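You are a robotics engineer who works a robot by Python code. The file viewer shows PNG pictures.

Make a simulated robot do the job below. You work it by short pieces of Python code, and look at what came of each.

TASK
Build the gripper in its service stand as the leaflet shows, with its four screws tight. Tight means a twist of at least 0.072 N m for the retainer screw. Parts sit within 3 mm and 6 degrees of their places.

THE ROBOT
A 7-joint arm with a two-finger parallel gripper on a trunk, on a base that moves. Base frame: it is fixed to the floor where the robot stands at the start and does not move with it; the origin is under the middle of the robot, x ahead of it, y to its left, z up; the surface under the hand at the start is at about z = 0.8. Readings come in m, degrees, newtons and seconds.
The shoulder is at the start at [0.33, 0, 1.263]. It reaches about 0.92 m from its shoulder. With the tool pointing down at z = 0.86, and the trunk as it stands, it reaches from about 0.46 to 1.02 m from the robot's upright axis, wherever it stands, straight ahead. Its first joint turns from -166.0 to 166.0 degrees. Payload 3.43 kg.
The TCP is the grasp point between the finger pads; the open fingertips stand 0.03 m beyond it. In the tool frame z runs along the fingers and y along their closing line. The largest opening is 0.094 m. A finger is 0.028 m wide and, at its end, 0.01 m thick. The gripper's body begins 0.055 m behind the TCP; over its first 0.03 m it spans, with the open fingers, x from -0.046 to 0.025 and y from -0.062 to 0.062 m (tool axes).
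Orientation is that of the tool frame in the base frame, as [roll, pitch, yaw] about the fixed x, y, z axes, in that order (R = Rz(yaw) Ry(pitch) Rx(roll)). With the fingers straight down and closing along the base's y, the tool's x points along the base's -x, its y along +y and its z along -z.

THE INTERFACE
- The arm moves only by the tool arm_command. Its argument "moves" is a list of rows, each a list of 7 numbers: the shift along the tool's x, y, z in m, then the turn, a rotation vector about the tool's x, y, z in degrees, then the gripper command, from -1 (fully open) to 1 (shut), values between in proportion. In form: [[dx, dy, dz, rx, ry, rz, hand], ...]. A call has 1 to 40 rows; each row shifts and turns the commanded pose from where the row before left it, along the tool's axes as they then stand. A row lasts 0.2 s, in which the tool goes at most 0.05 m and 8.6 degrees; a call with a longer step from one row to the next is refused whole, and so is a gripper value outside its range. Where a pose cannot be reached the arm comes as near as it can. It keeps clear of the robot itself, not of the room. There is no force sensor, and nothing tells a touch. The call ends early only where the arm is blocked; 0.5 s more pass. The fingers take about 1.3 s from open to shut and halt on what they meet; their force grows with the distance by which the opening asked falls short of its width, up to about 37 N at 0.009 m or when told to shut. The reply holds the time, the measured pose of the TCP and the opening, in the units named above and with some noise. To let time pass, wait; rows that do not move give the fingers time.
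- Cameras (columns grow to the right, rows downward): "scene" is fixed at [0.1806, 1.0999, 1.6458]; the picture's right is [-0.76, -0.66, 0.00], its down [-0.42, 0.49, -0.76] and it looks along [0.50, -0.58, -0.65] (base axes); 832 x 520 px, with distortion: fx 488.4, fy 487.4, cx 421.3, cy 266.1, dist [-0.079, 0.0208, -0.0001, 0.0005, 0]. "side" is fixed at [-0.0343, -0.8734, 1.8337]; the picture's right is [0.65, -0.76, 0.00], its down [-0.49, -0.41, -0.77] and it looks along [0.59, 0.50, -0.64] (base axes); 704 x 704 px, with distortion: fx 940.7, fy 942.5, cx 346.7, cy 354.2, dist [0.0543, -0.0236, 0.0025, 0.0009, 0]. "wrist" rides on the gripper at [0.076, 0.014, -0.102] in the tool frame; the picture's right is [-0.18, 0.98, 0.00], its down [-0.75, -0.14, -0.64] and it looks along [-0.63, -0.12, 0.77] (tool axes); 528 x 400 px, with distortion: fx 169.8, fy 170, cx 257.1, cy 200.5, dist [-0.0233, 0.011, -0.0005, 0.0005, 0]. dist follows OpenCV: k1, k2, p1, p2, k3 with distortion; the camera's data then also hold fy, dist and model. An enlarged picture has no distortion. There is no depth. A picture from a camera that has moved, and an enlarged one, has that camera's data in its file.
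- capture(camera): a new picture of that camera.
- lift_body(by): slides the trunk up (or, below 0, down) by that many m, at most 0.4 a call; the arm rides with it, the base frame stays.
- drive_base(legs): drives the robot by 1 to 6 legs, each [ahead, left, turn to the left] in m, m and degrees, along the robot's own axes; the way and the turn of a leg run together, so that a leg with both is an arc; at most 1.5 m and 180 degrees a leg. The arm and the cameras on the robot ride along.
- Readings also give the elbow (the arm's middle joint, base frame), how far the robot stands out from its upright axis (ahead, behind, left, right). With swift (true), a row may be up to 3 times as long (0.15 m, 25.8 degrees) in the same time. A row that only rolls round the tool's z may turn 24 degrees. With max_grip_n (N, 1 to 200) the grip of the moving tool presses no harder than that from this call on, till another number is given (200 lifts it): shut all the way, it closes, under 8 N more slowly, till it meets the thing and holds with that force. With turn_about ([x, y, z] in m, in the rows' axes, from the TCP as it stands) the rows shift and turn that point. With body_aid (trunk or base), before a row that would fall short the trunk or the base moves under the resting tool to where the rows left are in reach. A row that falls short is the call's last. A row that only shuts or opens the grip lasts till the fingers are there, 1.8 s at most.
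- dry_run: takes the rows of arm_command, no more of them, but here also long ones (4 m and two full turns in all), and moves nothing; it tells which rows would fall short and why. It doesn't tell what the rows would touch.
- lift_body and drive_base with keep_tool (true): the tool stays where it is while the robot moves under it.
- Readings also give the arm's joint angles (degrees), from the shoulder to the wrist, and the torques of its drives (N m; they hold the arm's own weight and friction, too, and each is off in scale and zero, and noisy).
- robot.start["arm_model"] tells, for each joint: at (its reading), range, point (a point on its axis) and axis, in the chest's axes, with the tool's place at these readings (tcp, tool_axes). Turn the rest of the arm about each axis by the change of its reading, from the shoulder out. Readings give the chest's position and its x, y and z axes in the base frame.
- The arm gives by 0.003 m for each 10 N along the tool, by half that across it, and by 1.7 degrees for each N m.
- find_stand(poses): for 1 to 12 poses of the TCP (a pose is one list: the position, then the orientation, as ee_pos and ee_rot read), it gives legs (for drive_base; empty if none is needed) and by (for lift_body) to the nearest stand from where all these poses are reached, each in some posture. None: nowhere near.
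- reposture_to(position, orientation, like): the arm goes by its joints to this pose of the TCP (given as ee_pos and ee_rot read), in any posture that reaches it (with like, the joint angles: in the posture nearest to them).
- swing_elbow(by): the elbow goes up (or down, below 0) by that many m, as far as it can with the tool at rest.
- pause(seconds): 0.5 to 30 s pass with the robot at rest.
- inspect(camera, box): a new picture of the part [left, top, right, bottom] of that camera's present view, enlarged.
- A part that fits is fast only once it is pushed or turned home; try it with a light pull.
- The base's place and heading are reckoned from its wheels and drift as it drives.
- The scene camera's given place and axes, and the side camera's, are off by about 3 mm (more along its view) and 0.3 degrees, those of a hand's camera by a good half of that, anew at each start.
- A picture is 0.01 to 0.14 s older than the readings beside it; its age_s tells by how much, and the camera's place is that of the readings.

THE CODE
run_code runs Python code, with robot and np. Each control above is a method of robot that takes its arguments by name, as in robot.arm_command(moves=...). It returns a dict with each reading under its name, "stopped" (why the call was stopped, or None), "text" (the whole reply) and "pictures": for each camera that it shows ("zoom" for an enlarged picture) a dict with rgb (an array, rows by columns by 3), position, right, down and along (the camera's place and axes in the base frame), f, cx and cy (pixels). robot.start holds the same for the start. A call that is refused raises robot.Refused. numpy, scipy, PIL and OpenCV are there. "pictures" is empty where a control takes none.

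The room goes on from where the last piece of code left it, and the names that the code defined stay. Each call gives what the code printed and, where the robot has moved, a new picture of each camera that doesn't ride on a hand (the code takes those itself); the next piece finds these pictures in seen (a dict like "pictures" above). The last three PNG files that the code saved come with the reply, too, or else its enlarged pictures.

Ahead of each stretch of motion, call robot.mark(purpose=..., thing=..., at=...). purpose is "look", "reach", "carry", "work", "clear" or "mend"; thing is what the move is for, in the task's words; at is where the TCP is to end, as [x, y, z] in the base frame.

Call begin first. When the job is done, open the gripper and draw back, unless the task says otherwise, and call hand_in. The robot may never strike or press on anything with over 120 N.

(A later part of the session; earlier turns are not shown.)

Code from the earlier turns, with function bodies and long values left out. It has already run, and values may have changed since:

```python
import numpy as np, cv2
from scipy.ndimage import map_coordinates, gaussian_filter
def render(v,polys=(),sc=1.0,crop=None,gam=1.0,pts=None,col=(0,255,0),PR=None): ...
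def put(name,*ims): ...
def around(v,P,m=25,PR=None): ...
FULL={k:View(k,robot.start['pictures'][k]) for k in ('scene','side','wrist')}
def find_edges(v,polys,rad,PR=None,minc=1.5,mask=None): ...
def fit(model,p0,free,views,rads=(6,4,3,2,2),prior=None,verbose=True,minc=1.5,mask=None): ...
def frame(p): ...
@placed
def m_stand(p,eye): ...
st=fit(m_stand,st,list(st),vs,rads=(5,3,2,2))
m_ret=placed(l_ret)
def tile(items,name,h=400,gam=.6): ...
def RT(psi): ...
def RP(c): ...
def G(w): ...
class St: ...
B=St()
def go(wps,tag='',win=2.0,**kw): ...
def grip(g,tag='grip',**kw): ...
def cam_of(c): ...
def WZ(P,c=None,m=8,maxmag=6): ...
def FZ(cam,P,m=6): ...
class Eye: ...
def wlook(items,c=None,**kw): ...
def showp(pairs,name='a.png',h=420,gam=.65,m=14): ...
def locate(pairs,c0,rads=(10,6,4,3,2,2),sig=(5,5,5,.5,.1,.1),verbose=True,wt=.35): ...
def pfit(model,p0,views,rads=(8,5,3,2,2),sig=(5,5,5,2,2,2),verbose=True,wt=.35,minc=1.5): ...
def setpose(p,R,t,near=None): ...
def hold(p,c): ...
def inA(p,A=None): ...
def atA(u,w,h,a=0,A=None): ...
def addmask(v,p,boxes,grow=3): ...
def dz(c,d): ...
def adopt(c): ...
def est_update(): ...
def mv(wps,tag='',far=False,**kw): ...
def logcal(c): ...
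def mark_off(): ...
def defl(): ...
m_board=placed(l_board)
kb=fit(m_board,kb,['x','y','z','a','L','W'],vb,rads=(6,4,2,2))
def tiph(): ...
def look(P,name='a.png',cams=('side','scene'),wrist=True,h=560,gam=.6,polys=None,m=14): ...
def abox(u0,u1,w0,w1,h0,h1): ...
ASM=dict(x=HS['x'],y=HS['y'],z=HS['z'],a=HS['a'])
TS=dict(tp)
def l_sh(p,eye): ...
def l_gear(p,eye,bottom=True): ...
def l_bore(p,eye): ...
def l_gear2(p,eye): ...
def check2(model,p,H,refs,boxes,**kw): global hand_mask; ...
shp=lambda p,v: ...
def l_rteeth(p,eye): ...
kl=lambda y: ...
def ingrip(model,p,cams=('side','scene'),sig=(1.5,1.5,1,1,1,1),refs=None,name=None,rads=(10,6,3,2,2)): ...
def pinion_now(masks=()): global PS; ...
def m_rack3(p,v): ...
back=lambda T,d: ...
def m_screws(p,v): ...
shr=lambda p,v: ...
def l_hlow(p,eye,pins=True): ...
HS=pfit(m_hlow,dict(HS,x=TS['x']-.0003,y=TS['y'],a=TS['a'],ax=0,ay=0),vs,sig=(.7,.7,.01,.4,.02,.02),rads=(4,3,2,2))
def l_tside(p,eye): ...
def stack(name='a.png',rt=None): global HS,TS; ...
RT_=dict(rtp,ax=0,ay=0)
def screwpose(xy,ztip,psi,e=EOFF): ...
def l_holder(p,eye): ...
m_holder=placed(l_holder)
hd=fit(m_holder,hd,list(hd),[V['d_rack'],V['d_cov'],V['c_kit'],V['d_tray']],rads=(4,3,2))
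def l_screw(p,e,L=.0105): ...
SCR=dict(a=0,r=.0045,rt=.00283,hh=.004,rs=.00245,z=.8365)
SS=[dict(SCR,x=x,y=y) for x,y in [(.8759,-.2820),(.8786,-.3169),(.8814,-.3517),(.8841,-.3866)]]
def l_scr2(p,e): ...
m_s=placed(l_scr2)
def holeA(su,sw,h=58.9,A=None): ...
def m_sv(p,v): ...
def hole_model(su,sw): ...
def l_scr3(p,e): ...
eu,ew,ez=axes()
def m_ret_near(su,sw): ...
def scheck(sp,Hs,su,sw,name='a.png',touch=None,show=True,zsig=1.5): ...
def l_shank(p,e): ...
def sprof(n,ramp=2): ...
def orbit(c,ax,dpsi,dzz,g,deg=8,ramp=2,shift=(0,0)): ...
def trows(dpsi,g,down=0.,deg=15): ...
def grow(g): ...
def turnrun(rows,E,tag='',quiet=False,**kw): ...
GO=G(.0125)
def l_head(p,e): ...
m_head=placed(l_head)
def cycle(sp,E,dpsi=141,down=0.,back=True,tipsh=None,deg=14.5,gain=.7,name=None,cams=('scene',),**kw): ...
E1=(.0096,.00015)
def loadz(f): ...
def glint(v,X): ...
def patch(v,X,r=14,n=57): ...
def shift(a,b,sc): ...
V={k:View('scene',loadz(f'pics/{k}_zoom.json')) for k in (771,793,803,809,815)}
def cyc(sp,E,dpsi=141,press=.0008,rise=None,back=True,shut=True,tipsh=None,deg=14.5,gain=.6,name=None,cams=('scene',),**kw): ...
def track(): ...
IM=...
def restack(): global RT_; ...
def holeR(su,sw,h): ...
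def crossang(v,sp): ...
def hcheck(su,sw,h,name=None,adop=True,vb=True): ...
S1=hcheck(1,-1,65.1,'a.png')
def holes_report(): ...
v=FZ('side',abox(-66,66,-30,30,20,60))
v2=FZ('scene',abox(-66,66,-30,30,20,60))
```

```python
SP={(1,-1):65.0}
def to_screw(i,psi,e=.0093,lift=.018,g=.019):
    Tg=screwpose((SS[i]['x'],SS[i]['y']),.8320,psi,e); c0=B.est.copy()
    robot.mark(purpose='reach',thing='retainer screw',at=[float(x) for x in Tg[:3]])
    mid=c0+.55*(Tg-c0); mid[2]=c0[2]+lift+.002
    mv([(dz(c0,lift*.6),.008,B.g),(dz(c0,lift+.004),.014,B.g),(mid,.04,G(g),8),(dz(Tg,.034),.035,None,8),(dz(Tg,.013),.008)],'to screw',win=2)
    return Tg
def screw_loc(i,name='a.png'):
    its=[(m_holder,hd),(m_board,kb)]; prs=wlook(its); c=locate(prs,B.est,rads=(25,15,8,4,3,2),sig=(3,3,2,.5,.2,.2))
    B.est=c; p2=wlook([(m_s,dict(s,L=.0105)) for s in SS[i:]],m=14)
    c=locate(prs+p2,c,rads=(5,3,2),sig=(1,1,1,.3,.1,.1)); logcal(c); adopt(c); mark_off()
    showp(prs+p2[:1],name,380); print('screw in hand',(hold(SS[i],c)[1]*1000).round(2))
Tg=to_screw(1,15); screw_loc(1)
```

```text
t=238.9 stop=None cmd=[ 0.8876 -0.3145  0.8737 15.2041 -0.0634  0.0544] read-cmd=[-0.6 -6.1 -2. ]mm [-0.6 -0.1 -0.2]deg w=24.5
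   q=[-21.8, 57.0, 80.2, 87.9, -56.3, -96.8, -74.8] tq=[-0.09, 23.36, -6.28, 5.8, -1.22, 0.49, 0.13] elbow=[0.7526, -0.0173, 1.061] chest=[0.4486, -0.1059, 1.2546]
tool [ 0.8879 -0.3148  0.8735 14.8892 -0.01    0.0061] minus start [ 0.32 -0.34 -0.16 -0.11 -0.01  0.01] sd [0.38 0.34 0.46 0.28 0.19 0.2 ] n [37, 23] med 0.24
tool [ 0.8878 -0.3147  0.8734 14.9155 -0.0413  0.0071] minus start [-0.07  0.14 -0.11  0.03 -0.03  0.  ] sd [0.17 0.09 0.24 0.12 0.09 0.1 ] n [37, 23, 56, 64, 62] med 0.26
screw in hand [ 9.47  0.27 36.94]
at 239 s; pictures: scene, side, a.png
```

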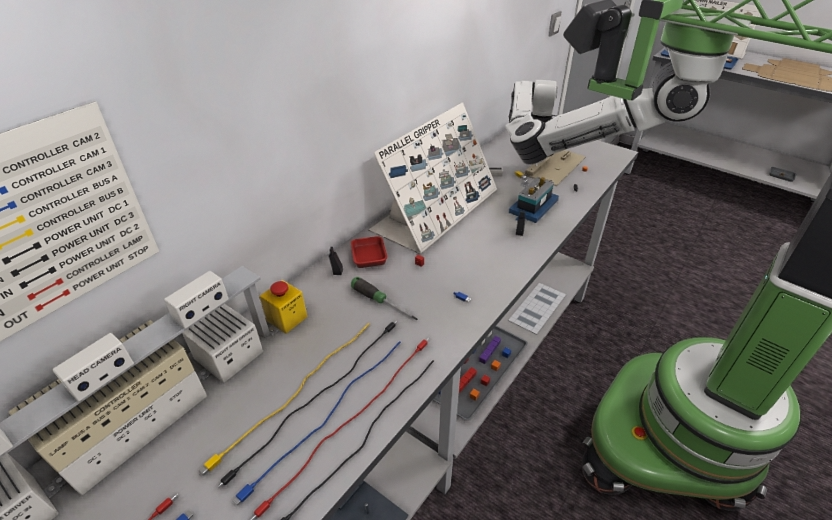

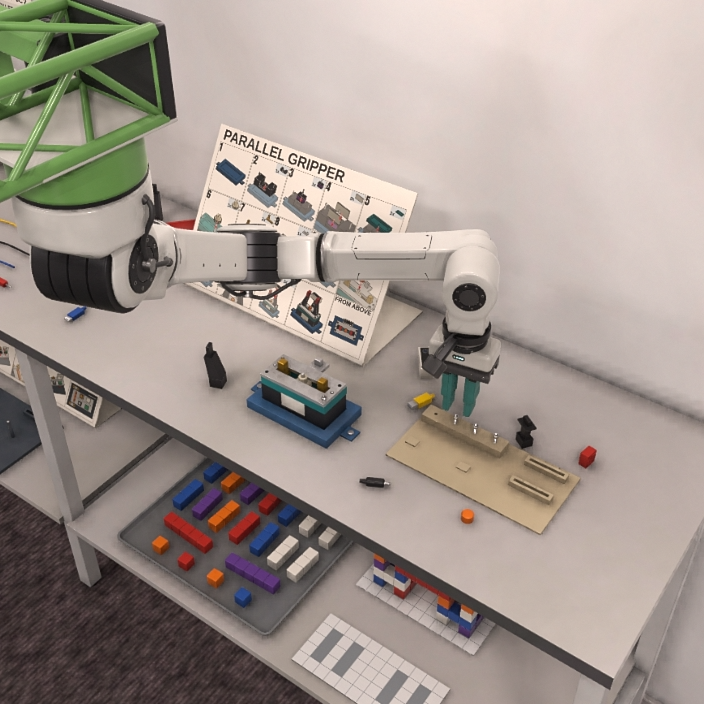

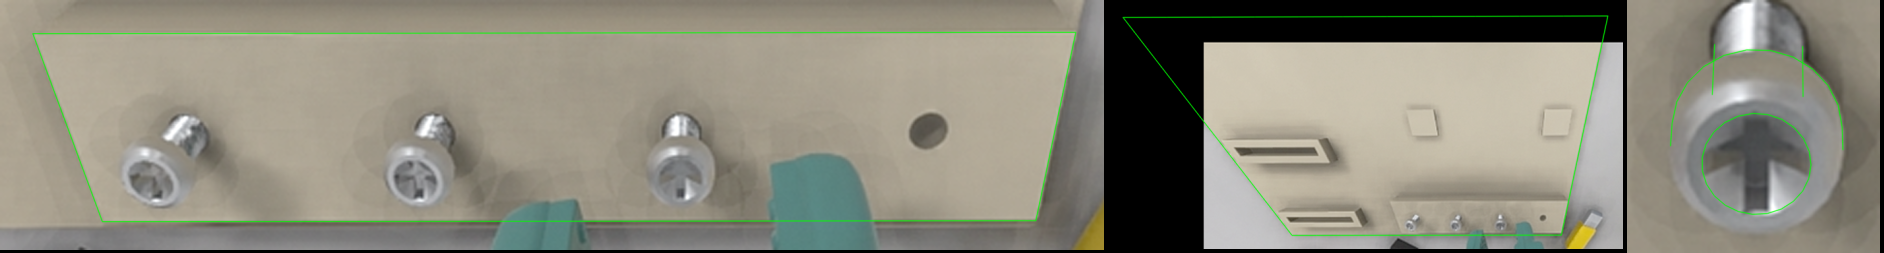

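```python
def pick_screw(i,Tg):
    mv([(dz(Tg,.002),.005),(Tg,.002)],'screw down',win=1.5,quiet=True)
    p2=wlook([(m_holder,hd)])+wlook([(m_s,dict(s,L=.0105)) for s in SS[i:]],m=20); p2[1][0].m=None if Tg is None else p2[1][0].m
    c=locate(p2,B.est,rads=(12,8,5,3,2),sig=(1,1,.7,.3,.1,.1)); logcal(c); adopt(c); mark_off()
    hh=hold(SS[i],c)[1]; print('screw in hand',(hh*1000).round(2))
    sh=.8*hh[1] if abs(hh[1])>.0006 else 0
    if sh: T=B.est.copy(); T[:3]+=RP(T)[:,1]*sh; mv([(T,.002,1)],'centre',win=0,quiet=True); hh[1]-=sh
    grip(1)
    return (RT(0).T,np.array([hh[0],.00015,hh[2]+.0005]))
def carry_screw(su,sw,psi,Hs,hov=.0925):
    restack(); HO=holeR(su,sw,58.9); e=Hs[1][0]; T1=screwpose(HO[:2],ASM['z']+hov,psi,e); c0=B.est.copy()
    robot.mark(purpose='carry',thing='retainer screw',at=[float(x) for x in screwpose(HO[:2],ASM['z']+.063,psi,e)[:3]])
    mid=c0+.55*(T1-c0); mid[2]=T1[2]+.022
    mv([(dz(c0,.022),.010),(dz(c0,.06),.025),(mid,.04,None,8),(dz(T1,.020),.03,None,8),(dz(T1,.004),.008),(T1,.003)],'screw carry',win=2)
    prs=wlook([(m_ret,RT_),(m_stand,st)]); c=locate(prs,B.est,rads=(25,15,8,4,3,2),sig=(3,3,2,.5,.2,.2)); logcal(c); adopt(c); mark_off(); showp(prs,'b.png',300)
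Hs=pick_screw(1,Tg)
assert .006<B.r['width']<.0095
carry_screw(-1,1,112,Hs)
S2,H2=scheck(dict(SCR,L=.025,a=112),Hs,-1,1,touch=False)
```

```text
tool [ 0.8867 -0.3137  0.8606 14.8839 -0.0294  0.0036] minus start [-0.9   0.83 -0.13 -0.12 -0.03  0.  ] sd [0.17 0.08 0.21 0.13 0.09 0.1 ] n [36, 63, 62, 66] med 0.37
screw in hand [ 8.64 -1.04 24.07]
t=241.9 stop=None cmd=[ 0.8869 -0.3145  0.8606 15.2886 -0.0221  0.0473] read-cmd=[-0.6 -8.2 -0.6]mm [-0.69 -0.07 -0.07]deg w=7.7
   q=[-21.9, 55.9, 80.8, 87.0, -55.3, -95.8, -74.2] tq=[-0.2, 23.07, -6.18, 6.37, -1.15, 0.46, 0.09] elbow=[0.745, -0.019, 1.0547] chest=[0.4485, -0.1059, 1.2546]
t=246.7 stop=None cmd=[  0.7723  -0.0422   0.9349 112.4046   0.0074   0.0436] read-cmd=[ 3.  -5.1 -1.6]mm [-0.6   0.05  0.09]deg w=7.7
   q=[-74.3, 64.0, 93.3, 122.4, -66.0, -101.1, -157.5] tq=[-0.43, 17.9, -5.69, 4.44, -1.21, 0.44, 0.09] elbow=[0.5685, 0.2042, 1.0933] chest=[0.4477, -0.1061, 1.2555]
tool [  0.7732  -0.0416   0.9349 112.0366  -0.002    0.0063] minus start [ 0.98  0.61  0.01  0.04 -0.    0.01] sd [0.35 0.28 0.68 0.25 0.19 0.18] n [204, 55] med 0.35
tool [  0.7732  -0.0417   0.9349 112.0972  -0.0065   0.0075] minus start [-0.07 -0.07 -0.01  0.06 -0.    0.  ] sd [0.34 0.25 0.7  0.25 0.15 0.15] n [193] med 0.30
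defl [ 0.  0.  0.  0. -0.  0.]
by the hand [ -57.05   20.85   96.63 -162.4     0.01    0.  ]
part [  0.7764  -0.0498   0.9104 112.0972  -0.691    0.5527] minus start [ 0.08 -0.07  0.11  0.   -0.7   0.55] sd [0.12 0.24 0.44 0.01 0.56 0.67] n [66, 20, 35] med 0.58
seen [ -56.98   20.93   96.75 -162.4    -0.69    0.55] in hand [ 8.74  0.1  24.46]
tip [-56.81  21.35  67.75]
at 247 s; pictures: scene, side, b.png, a.png
```

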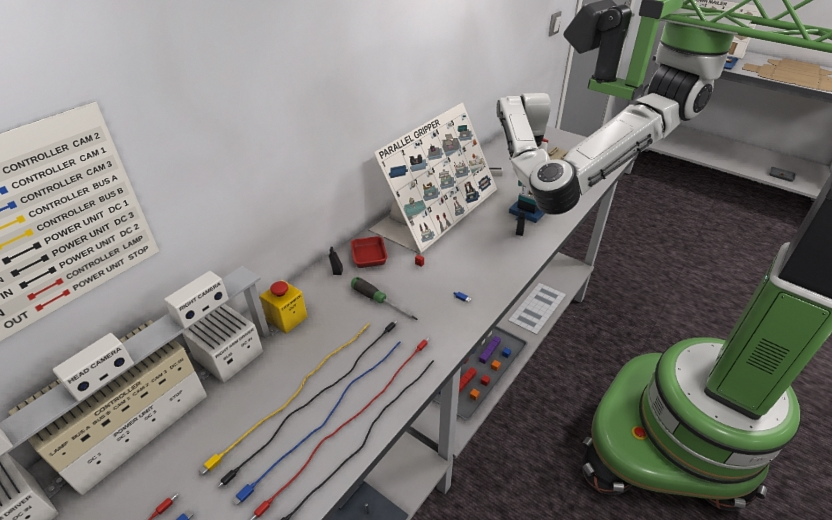

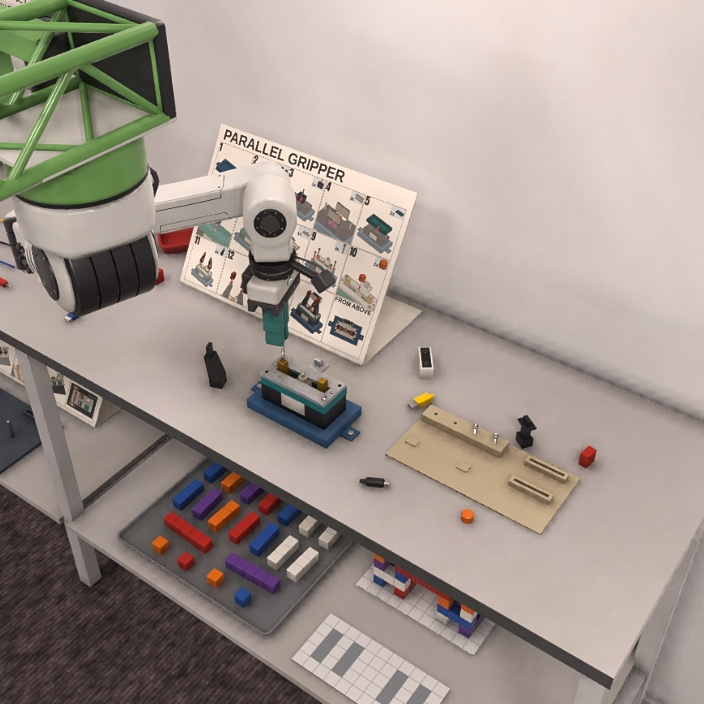

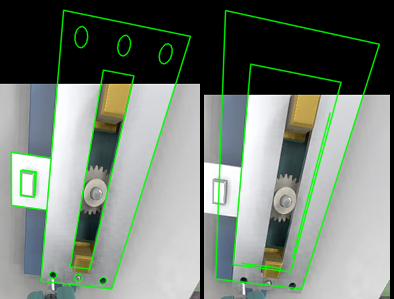

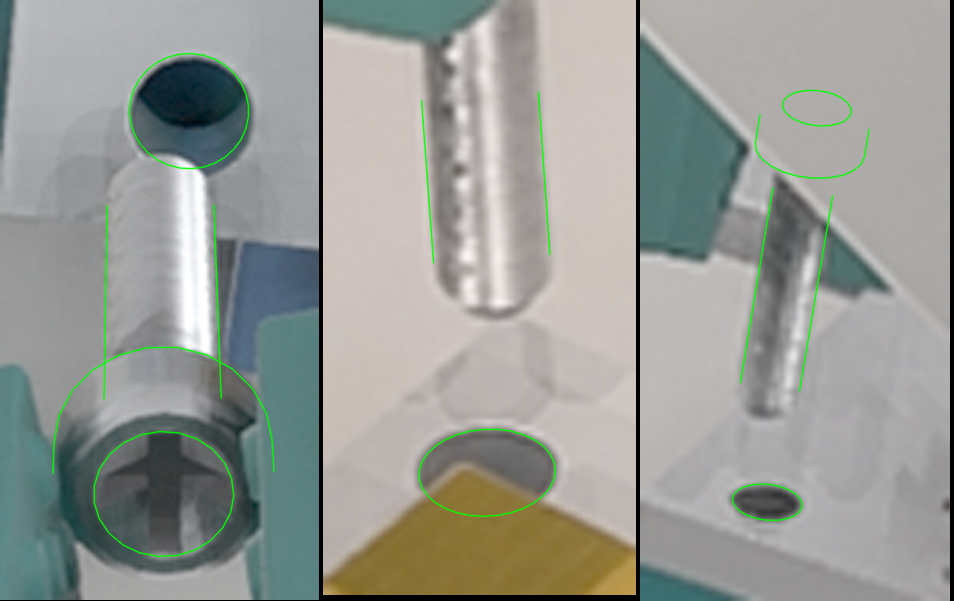

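```python
def hole3(su,sw):
    o=[inA(dict(zip('xyz',atA(56*su,20*sw,0,0,dict(p,ax=0,ay=0))[1]),a=0))[:2] for p in (RT_,TS,HS)]
    print('holes: retainer',o[0],'tray',o[1],'housing',o[2]); return o
def tipof(q): R,t=frame(q); return inA(setpose(q,R,t-R[:,2]*.029))[:3]
print(restack()); _=stack(None); hr,ht,hh_=hole3(-1,1)
tp=tipof(S2); tg=hr+.35*(hh_-hr); c=B.cmd.copy(); d=.85*(eu*(tg[0]-tp[0])+ew*(tg[1]-tp[1]))
go([(c+d-ez*(tp[2]-61.5),.003),(c+d-ez*(tp[2]-56),.0018)],'screw2 in',win=1.5,quiet=True); est_update()
S2,H2=scheck(S2,H2,-1,1)
```

```text
[-0.54  0.26  0.23]
housing [-0.38  0.82  0.    0.25 -0.   -0.  ] tray [-0.16  1.19 38.22  0.23  0.03  0.02]
holes: retainer [-56.62  20.04] tray [-56.24  20.97] housing [-56.46  20.58]
tool [  0.773   -0.043    0.9258 112.1022  -0.0119  -0.0037] minus start [ 1.07 -0.5  -0.14  0.01 -0.01 -0.01] sd [0.33 0.25 0.68 0.26 0.15 0.15] n [192] med 0.31
defl [-0.3 -0.5  2.8  0.  -0.1 -0.4]
pressed back by [ 0.78 -0.97  2.67]
by the hand [ -55.73   20.69   87.67 -162.4    -0.7     0.56]
part [  0.7762  -0.0511   0.9015 112.1022  -1.5023   0.936 ] minus start [-0.02 -0.    0.14  0.   -0.8   0.37] sd [0.12 0.22 0.41 0.01 0.55 0.69] n [63, 20, 42] med 0.87
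seen [ -55.73   20.67   87.81 -162.4    -1.5     0.94] in hand [ 8.73  0.12 24.32]
tip [-55.51  21.54  58.82]
at 249 s; pictures: scene, side, a.png
```

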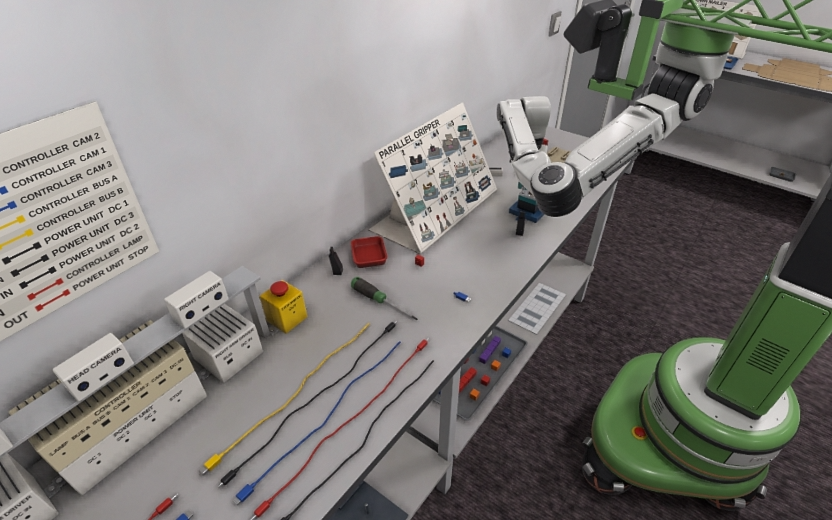

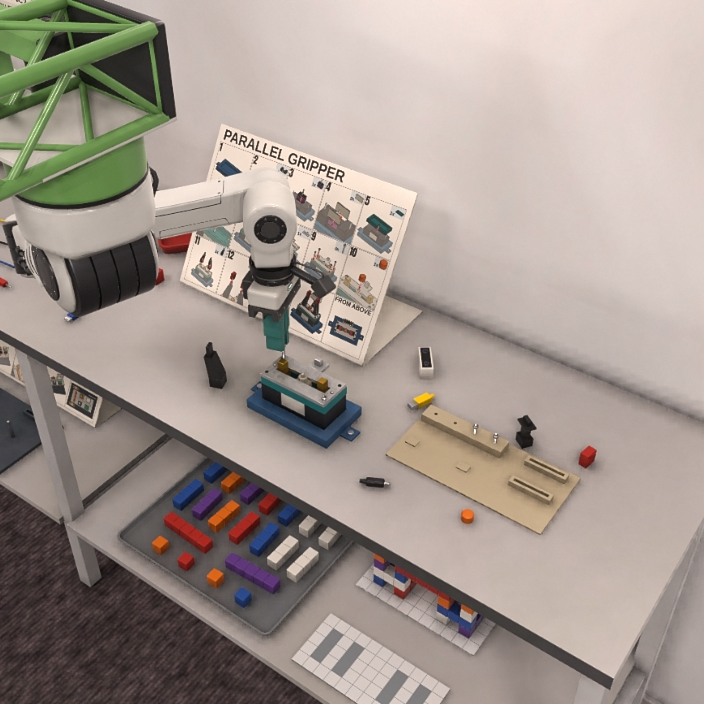

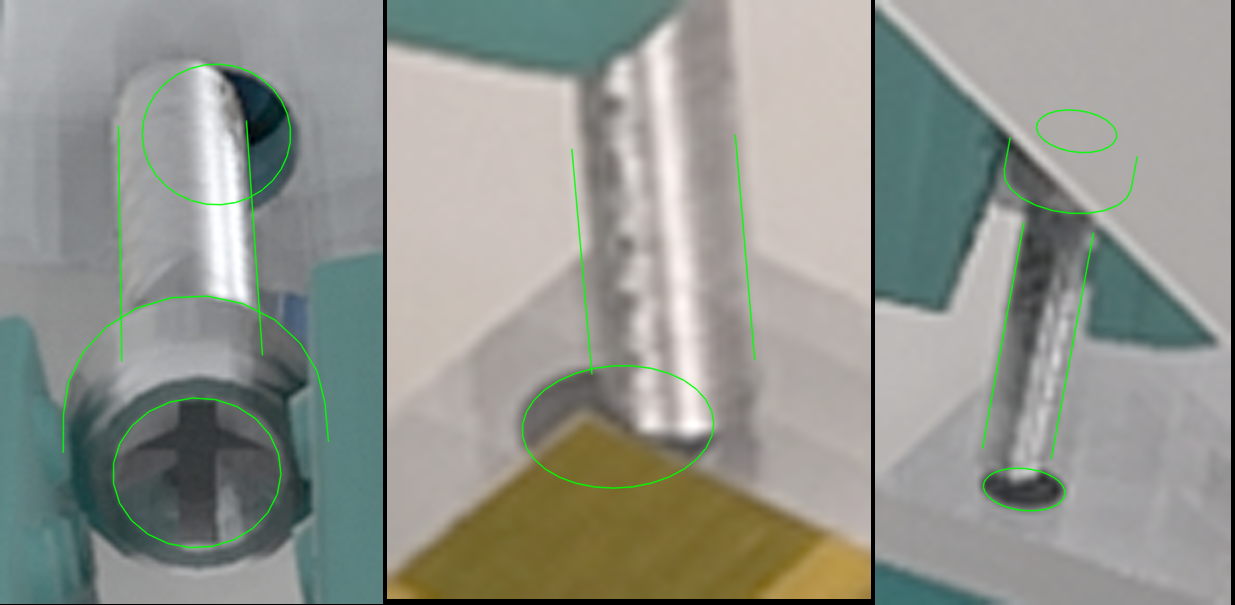

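```python
robot.mark(purpose='mend',thing='retainer screw',at=[float(x) for x in B.est[:3]])
c=B.cmd.copy(); d=.85*(eu*(-1.05)+ew*(-1.4))
go([(c+ez*1.9,.002),(c+ez*1.9+d,.0008)],'slide',win=1,quiet=True); est_update()
S2,H2=scheck(S2,H2,-1,1,touch=True); print(B.r['joint torques'])
```

```text
tool [  0.7718  -0.0424   0.9247 112.0876  -0.0072   0.0028] minus start [ 0.38  0.1  -0.01 -0.01 -0.   -0.  ] sd [0.33 0.25 0.69 0.26 0.15 0.15] n [189] med 0.28
defl [ 0.4 -1.3 -0.4  0.   0.  -0.1]
pressed back by [ 0.8  -1.18 -0.37]
by the hand [ -56.41   19.48   86.67 -162.41   -1.5     0.93]
part [  0.7748  -0.0505   0.9004 112.0876  -2.0245   1.0812] minus start [-0.13 -0.01  0.04  0.   -0.53  0.15] sd [0.12 0.21 0.37 0.01 0.51 0.65] n [60, 20, 40] med 0.52
seen [ -56.41   19.35   86.71 -162.41   -2.02    1.08] in hand [ 8.7   0.24 24.28]
tip [-56.2   20.49  57.73]
[-0.07, 17.71, -5.61, 4.76, -1.21, 0.31, 0.05]
at 250 s; pictures: scene, side, a.png
```

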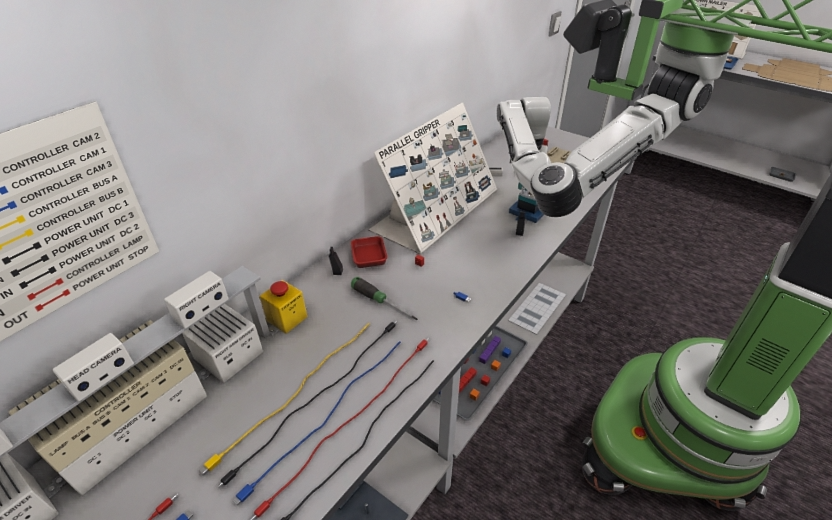

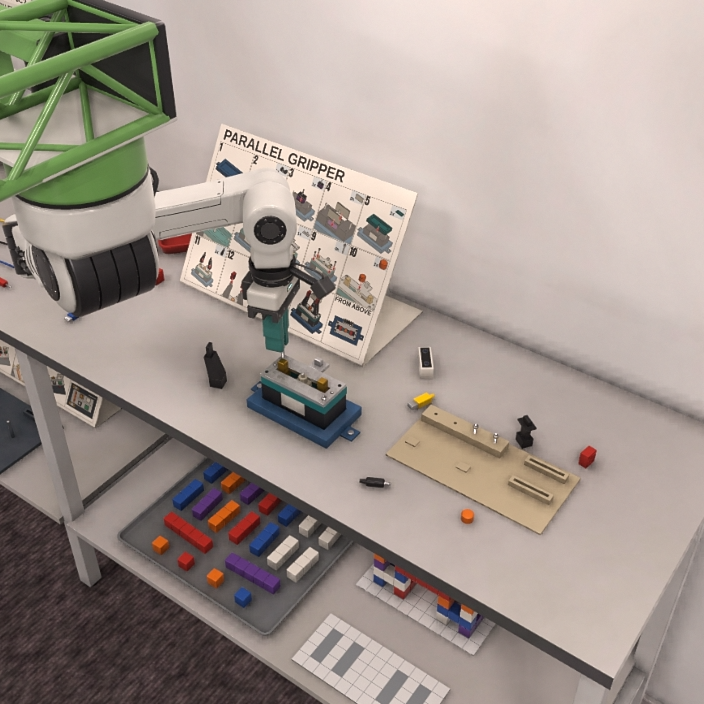

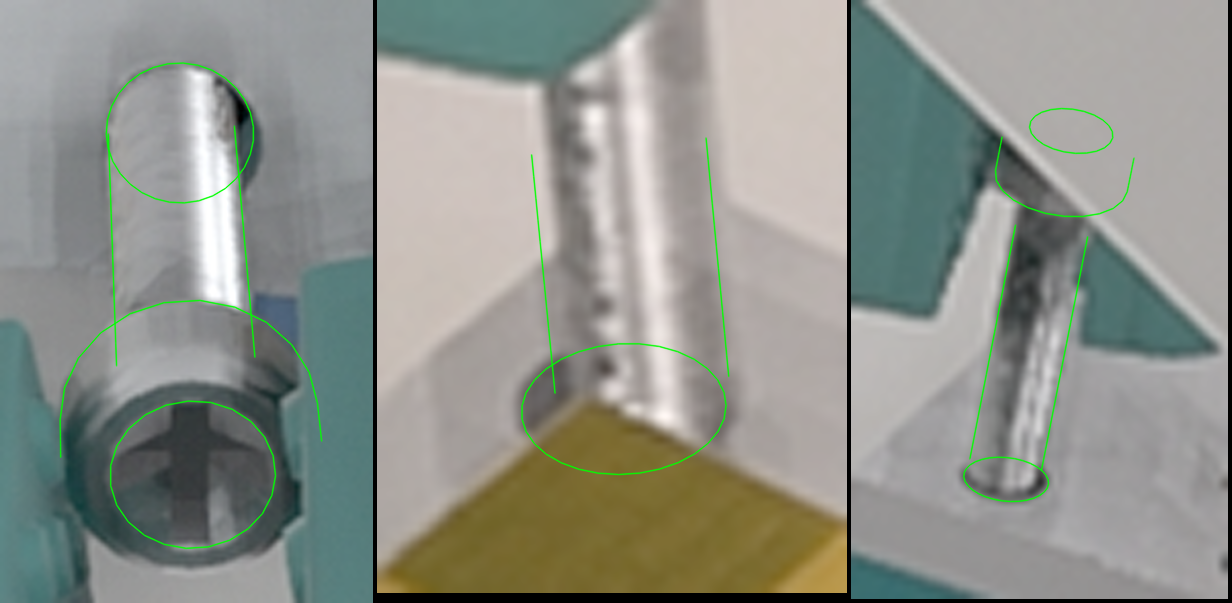

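```python
logcal(B.est); adopt(B.est); mark_off()
robot.mark(purpose='carry',thing='retainer screw',at=[float(x) for x in dz(B.est,-.02)[:3]])
c=B.cmd.copy(); d=eu*(-.4)+ew*(.3)
go([(c+d-ez*2,.002),(c+d-ez*6.7,.002)],'screw2 in',win=1.5,quiet=True); est_update()
S2,H2=scheck(S2,H2,-1,1); print(B.r['joint torques']); print(restack()); _=stack(None); hr,ht,hh_=hole3(-1,1)
```

```text
tool [  0.7714  -0.0412   0.9186 112.0344  -0.0069   0.0111] minus start [-0.68  0.77  0.66 -0.05  0.    0.01] sd [0.34 0.24 0.68 0.27 0.15 0.15] n [189] med 0.33
defl [-0.4  0.9  0.7  0.   0.   0. ]
by the hand [ -57.63   19.02   80.67 -162.46   -2.02    1.08]
part [  0.7744  -0.0494   0.8945 112.0346  -2.2553   1.287 ] minus start [ 0.   -0.05  0.13 -0.   -0.24  0.21] sd [0.11 0.2  0.36 0.01 0.58 0.78] n [60, 19, 61] med 0.58
seen [ -57.58   19.01   80.8  -162.46   -2.26    1.29] in hand [ 8.75  0.26 24.14]
tip [-57.3   20.3   51.83]
[-0.29, 17.49, -5.58, 4.75, -1.2, 0.49, 0.13]
[-0.55  0.27  0.21]
housing [-0.33  0.77  0.    0.21 -0.   -0.  ] tray [-0.16  1.19 38.22  0.21  0.03  0.02]
holes: retainer [-56.62  20.07] tray [-56.23  20.98] housing [-56.4   20.57]
at 251 s; pictures: scene, side, a.png
```

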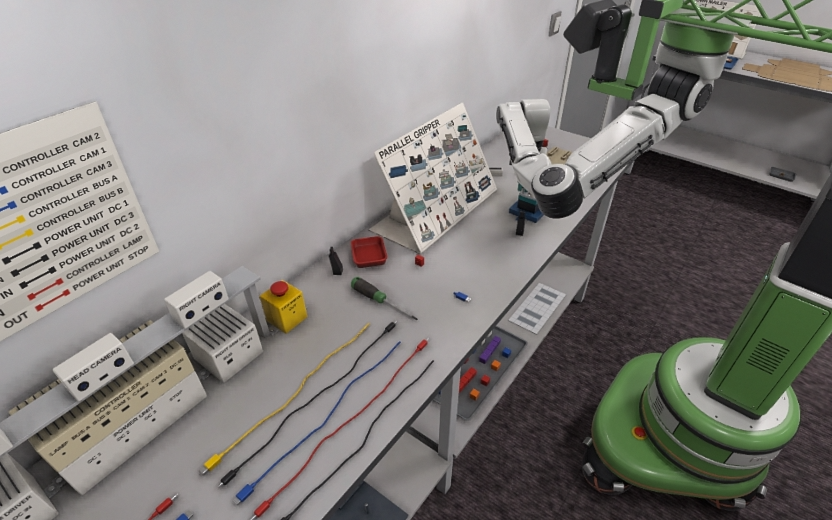

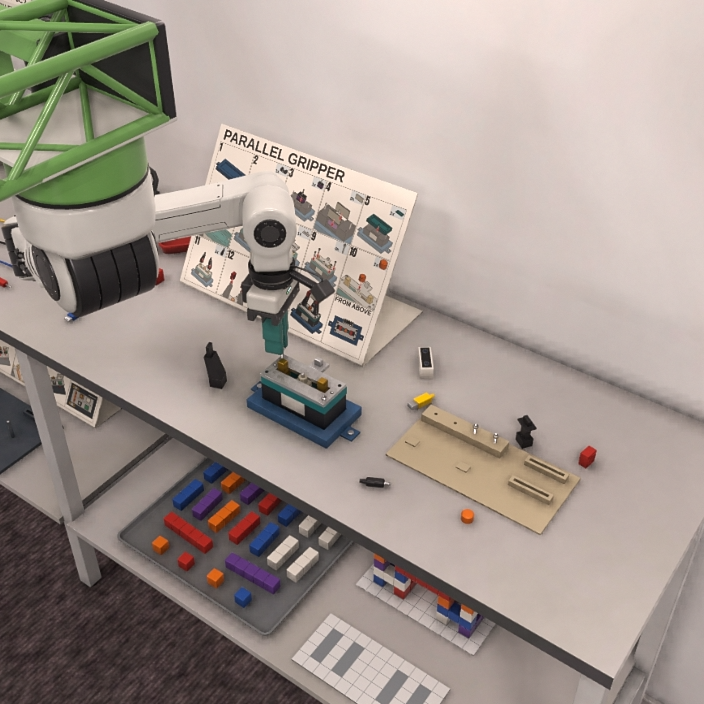

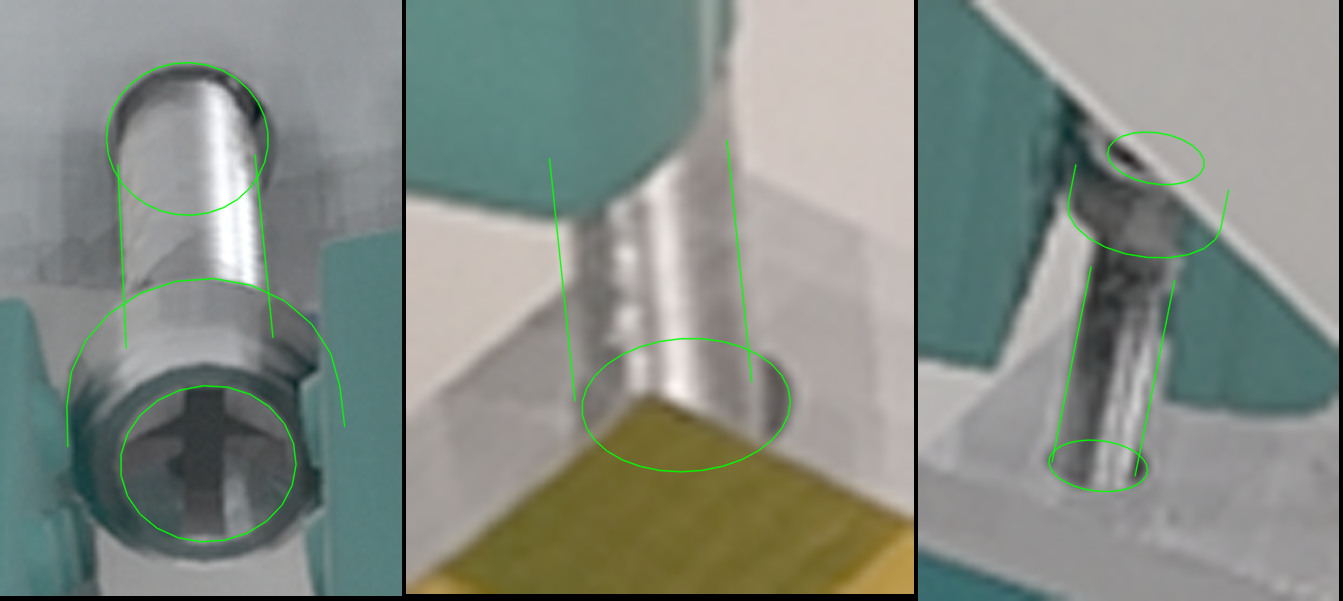

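```python
c=B.cmd.copy(); d=eu*(.9)+ew*(1.2)
go([(c+d-ez*4,.003),(c+d-ez*12,.004),(c+d-ez*15,.0015)],'screw2 in',win=1.5,quiet=True); est_update()
S2,H2=scheck(S2,H2,-1,1,touch=True); print(B.r['joint torques']); print(restack()); _=stack(None); hr,ht,hh_=hole3(-1,1)
```

```text
tool [  0.7725  -0.0417   0.905  112.1317   0.0011   0.01  ] minus start [-0.46  0.8  -0.3   0.1   0.01 -0.  ] sd [0.34 0.23 0.68 0.28 0.15 0.15] n [176] med 0.34
defl [ 0.3 -0.5  1.6  0.   0.  -0.1]
pressed back by [-0.17  0.33  1.32]
by the hand [ -57.03   20.09   67.12 -162.37   -2.26    1.28]
part [  0.7756  -0.0498   0.8806 112.1317  -2.4722   1.1846] minus start [ 0.11  0.08 -0.18  0.   -0.21 -0.1 ] sd [0.11 0.18 0.32 0.01 0.82 0.95] n [70, 10, 60] med 1.05
seen [ -57.1    20.2    66.94 -162.37   -2.47    1.18] in hand [ 8.72  0.13 24.32]
tip [-56.9   21.58  37.97]
[0.02, 17.16, -4.84, 4.32, -0.87, 0.56, 0.07]
[-0.33  0.32 -0.  ]
housing [-0.18  0.81  0.    0.21 -0.   -0.  ] tray [-0.    1.16 38.22  0.17  0.03  0.02]
holes: retainer [-56.33  20.33] tray [-56.06  20.99] housing [-56.25  20.6 ]
at 253 s; pictures: scene, side, a.png
```

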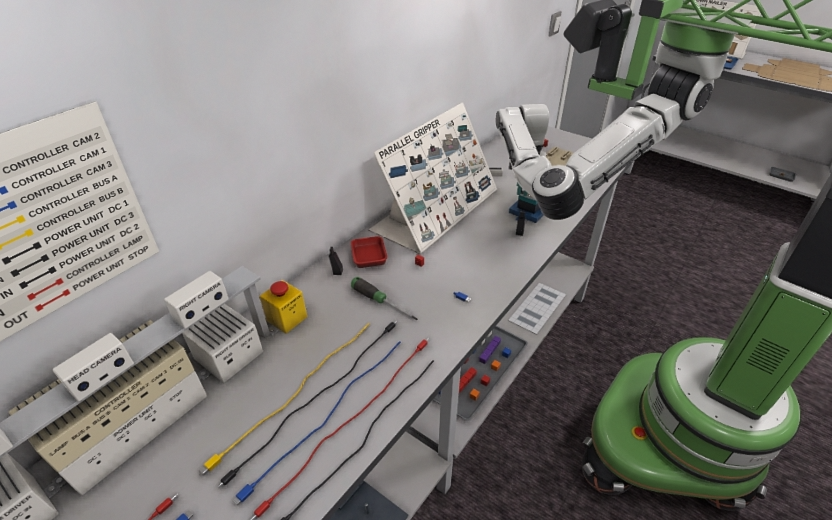

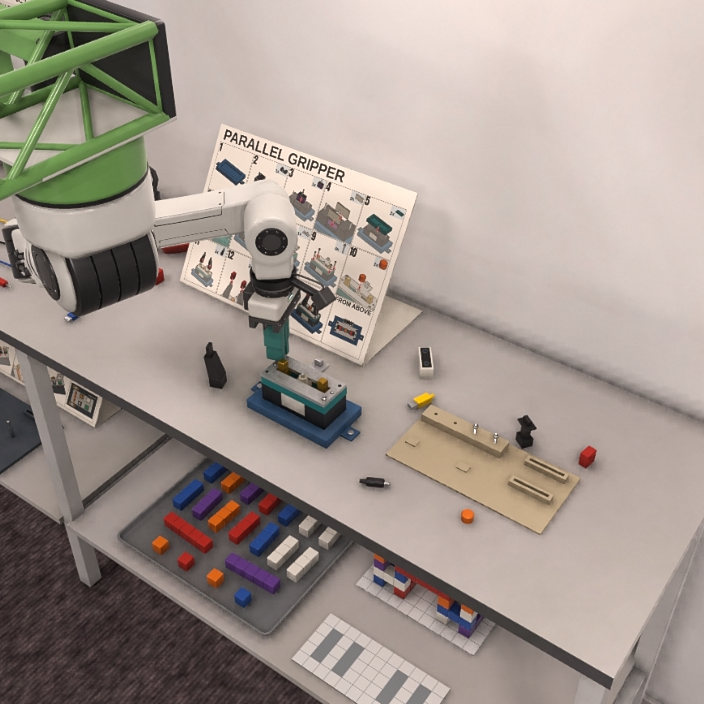

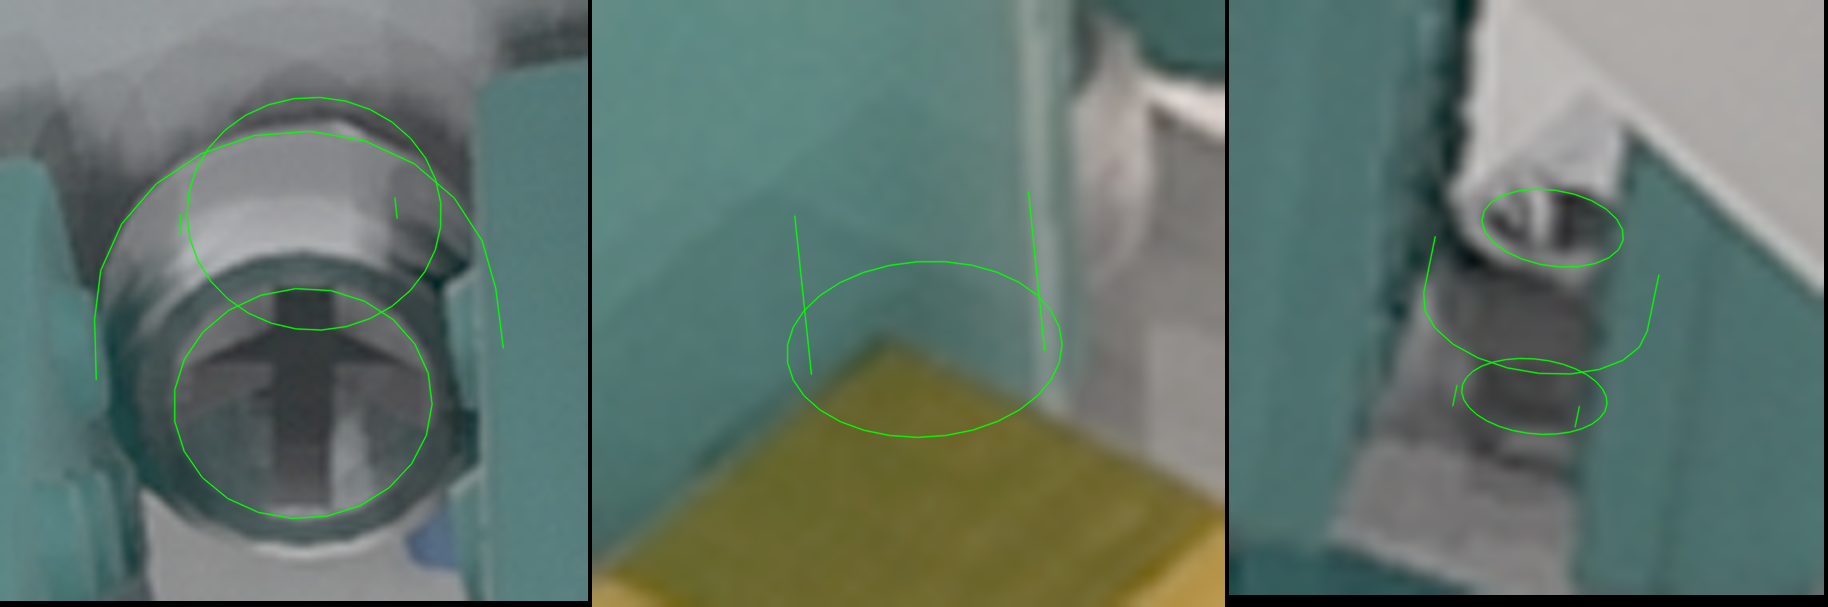

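```python
def cyc(sp,E,hole,h,dpsi=141,dback=None,press=.0008,rise=None,back=True,shut=True,tipsh=None,deg=14.5,gain=.6,name=None,**kw):
    """shut on the head, turn clockwise pressing lightly, open, swing back; then measure"""
    hh=hold(sp,B.est)[1]; ex,ey=hh[0]-E[0],hh[1]-E[1]; sh=[gain*ex if abs(ex)>.0008 else 0,gain*ey if abs(ey)>.0006 else 0]
    d0=0 if tipsh is None or abs(tiph()-tipsh)<.4 else gain*(tiph()-tipsh)/1000
    if not shut: sh=[0,0]; d0=0
    rise=press if rise is None else rise
    rows=(([[sh[0],sh[1],d0,0,0,0,1]] if (any(sh) or d0) else [])+grow(1)) if shut else []
    tr=[list(r) for r in trows(-dpsi,1,0,deg)]; tr[0][2]=press; tr[-1][2]=-rise; rows+=tr
    if back: rows+=grow(GO)+trows(dback or dpsi,GO,0,deg)
    turnrun(rows,(hh[0]-sh[0],E[1]),'stroke',quiet=True,swift=True,**kw)
    return hcheck(*hole,h,name=name,adop=back)
def snap(sp,cam='scene'):
    v=FZ(cam,m_head(sp,FULL[cam])); return [(m_head,sp,B.vs[0]),(m_head,sp,v)]
robot.mark(purpose='work',thing='retainer screw',at=[float(x) for x in B.est[:3]])
S2=dict(S2,ax=0,ay=0); IM=[]
S2=cyc(S2,E1,(-1,1),66.9,dpsi=143,dback=141,press=.0002,rise=.001,shut=False); IM+=snap(S2)
for k in range(3):
    S2=cyc(S2,E1,(-1,1),66.7-.313*k,press=.001,tipsh=61.6); IM+=snap(S2)
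tile(IM,'a.png',300)
```

```text
t=257.9 psi=110 stack [-0.29  0.4  -0.08] hand off [-0.4 -0.7 -0.8] tips h=61.2 w=12.8 head h=66.9 off hole [-0.42  0.15] in hand [ 8.4 -0.8 23. ] cross 46 tq7=0.14
t=264.1 psi=110 stack [-0.62  0.71 -0.24] hand off [1.  0.8 0.7] tips h=61.9 w=12.7 head h=66.7 off hole [-0.04  0.25] in hand [ 9.7  0.5 23.9] cross 88 tq7=0.11
t=270.4 psi=110 stack [-0.73  0.75 -0.18] hand off [-0.6  0.7 -0.6] tips h=61.3 w=12.5 head h=66.4 off hole [-0.43  0.13] in hand [10.   0.2 23.6] cross 33 tq7=-0.01
t=276.7 psi=110 stack [-0.12  0.6   0.09] hand off [ 0.2 -1.4  0.5] tips h=61.9 w=13.1 head h=66.1 off hole [-0.3   0.05] in hand [ 9.2  0.5 24.5] cross 78 tq7=0.0
at 277 s; pictures: scene, side, a.png
```

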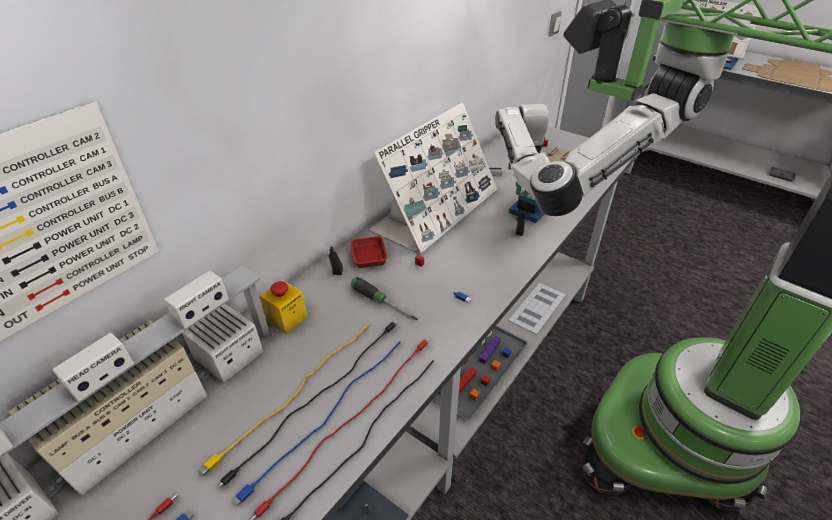

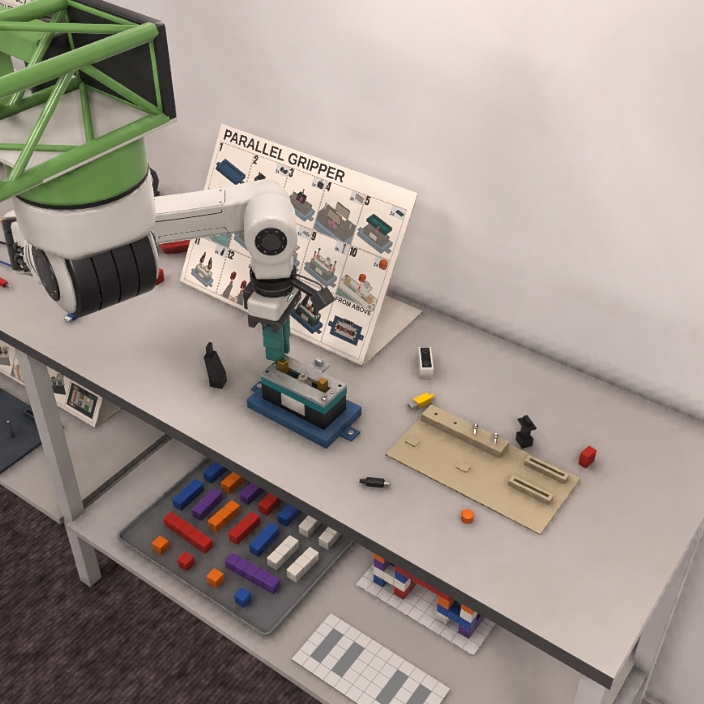

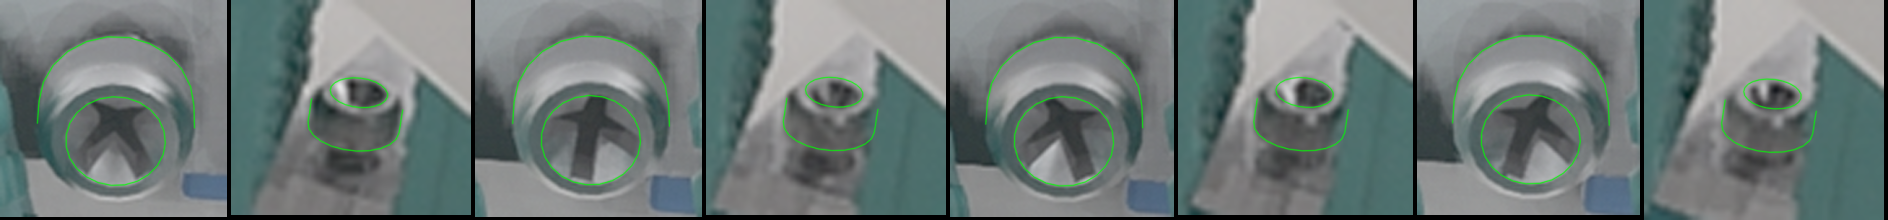

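```python
for k in range(2): vs=stack('a.png',RT_); print(restack()); holes_report()
```

```text
housing [-0.21  0.78  0.    0.13 -0.   -0.  ] tray [-0.03  1.2  38.22  0.15  0.03  0.02]
[-0.09  0.61  0.11]
ret-hous [[0.11, -0.19], [0.13, -0.18], [0.12, -0.14], [0.11, -0.14]] 
tray-hous [[0.18, 0.43], [0.17, 0.44], [0.16, 0.4], [0.18, 0.4]]
housing [-0.19  0.75  0.    0.09 -0.   -0.  ] tray [-0.04  1.2  38.22  0.15  0.03  0.02]
[-0.09  0.61  0.12]
ret-hous [[0.11, -0.11], [0.09, -0.11], [0.09, -0.16], [0.11, -0.16]] 
tray-hous [[0.17, 0.51], [0.13, 0.51], [0.13, 0.4], [0.17, 0.4]]
at 277 s; pictures: a.png
```

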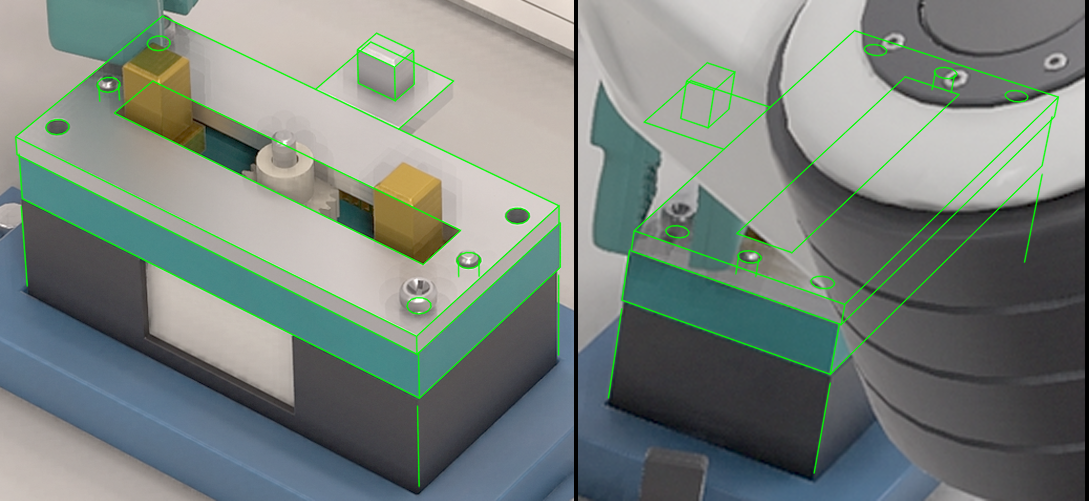

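```python
def headh(su,sw,h0,cams=('side',),name=None):
    sp=dict(SCR,**dict(zip('xyz',holeR(su,sw,h0))),ax=0,ay=0); vs=[FZ(k,m_head(sp,FULL[k])) for k in cams]
    q=fit(m_head,sp,['x','y','z'],vs,rads=(4,3,2,2),prior={'x':(sp['x'],.0002),'y':(sp['y'],.0002)},verbose=False); print('head',(su,sw),inA(q)[:3],'hole',inA(sp)[:2])
    if name: tile([(m_head,q,v) for v in vs],name,300)
    return q,vs
_=headh(1,-1,65.0,name='b.png')
h=66.1; IM=[]; cr=B.cross
for k in range(8):
    th=max(59.9,h-4.8); h-=.313
    S2=cyc(S2,E1,(-1,1),h,press=.0004,tipsh=th); dc=(B.cross-cr+51+45)%90-45; cr=B.cross
    if k%2: IM+=snap(S2)
    if abs(dc)>18 or abs(B.off_h).max()>1.2: print('odd',dc); break
tile(IM,'a.png',300)
```

```text
head (1, -1) [ 55.8  -19.32  64.76] hole [ 55.95 -19.27]
t=283.5 psi=110 stack [-0.45  0.58  0.18] hand off [-0.8  1.  -0. ] tips h=61.5 w=12.7 head h=65.8 off hole [-0.59  0.09] in hand [ 9.7  0.1 24.4] cross 27 tq7=0.16
t=290.2 psi=110 stack [ 0.44  0.81 -0.17] hand off [-0.1  1.1  0.1] tips h=61.3 w=12.7 head h=65.5 off hole [-0.48  0.01] in hand [12.   0.2 24.5] cross 73 tq7=0.14
t=296.2 psi=110 stack [ 0.49  1.01 -0.14] hand off [ 0.4 -1.3  0.2] tips h=61.1 w=12.5 head h=65.2 off hole [-0.54 -0.19] in hand [ 9.2  0.1 24.6] cross 35 tq7=0.1
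t=303.5 psi=110 stack [ 0.53  0.99 -0.19] hand off [ 0.9 -0.7 -0.1] tips h=60.6 w=12.8 head h=64.8 off hole [-0.54 -0.31] in hand [ 8.3  0.9 24.4] cross 79 tq7=0.09
t=311.0 psi=110 stack [-0.06  0.04  0.68] hand off [-1.1  0.  -0.2] tips h=60.1 w=12.8 head h=64.5 off hole [-0.56  0.3 ] in hand [ 8.3  0.3 24.3] cross 26 tq7=0.12
t=317.7 psi=110 stack [-0.51  0.44  0.57] hand off [ 0.1  0.4 -0.2] tips h=59.9 w=12.9 head h=64.2 off hole [-0.5   0.27] in hand [ 9.2 -0.  24.4] cross 70 tq7=0.09
t=324.2 psi=110 stack [0.27 0.86 0.1 ] hand off [ 1.2  0.1 -0. ] tips h=59.8 w=12.1 head h=63.9 off hole [-0.26  0.2 ] in hand [10.2  0.7 24.6] cross 17 tq7=0.13
t=330.7 psi=110 stack [0.43 0.9  0.03] hand off [-1.3  0.3  0.1] tips h=60.0 w=13.0 head h=63.6 off hole [-0.28  0.14] in hand [11.1 -0.4 25.1] cross 56 tq7=0.09
at 331 s; pictures: scene, side, b.png, a.png
```

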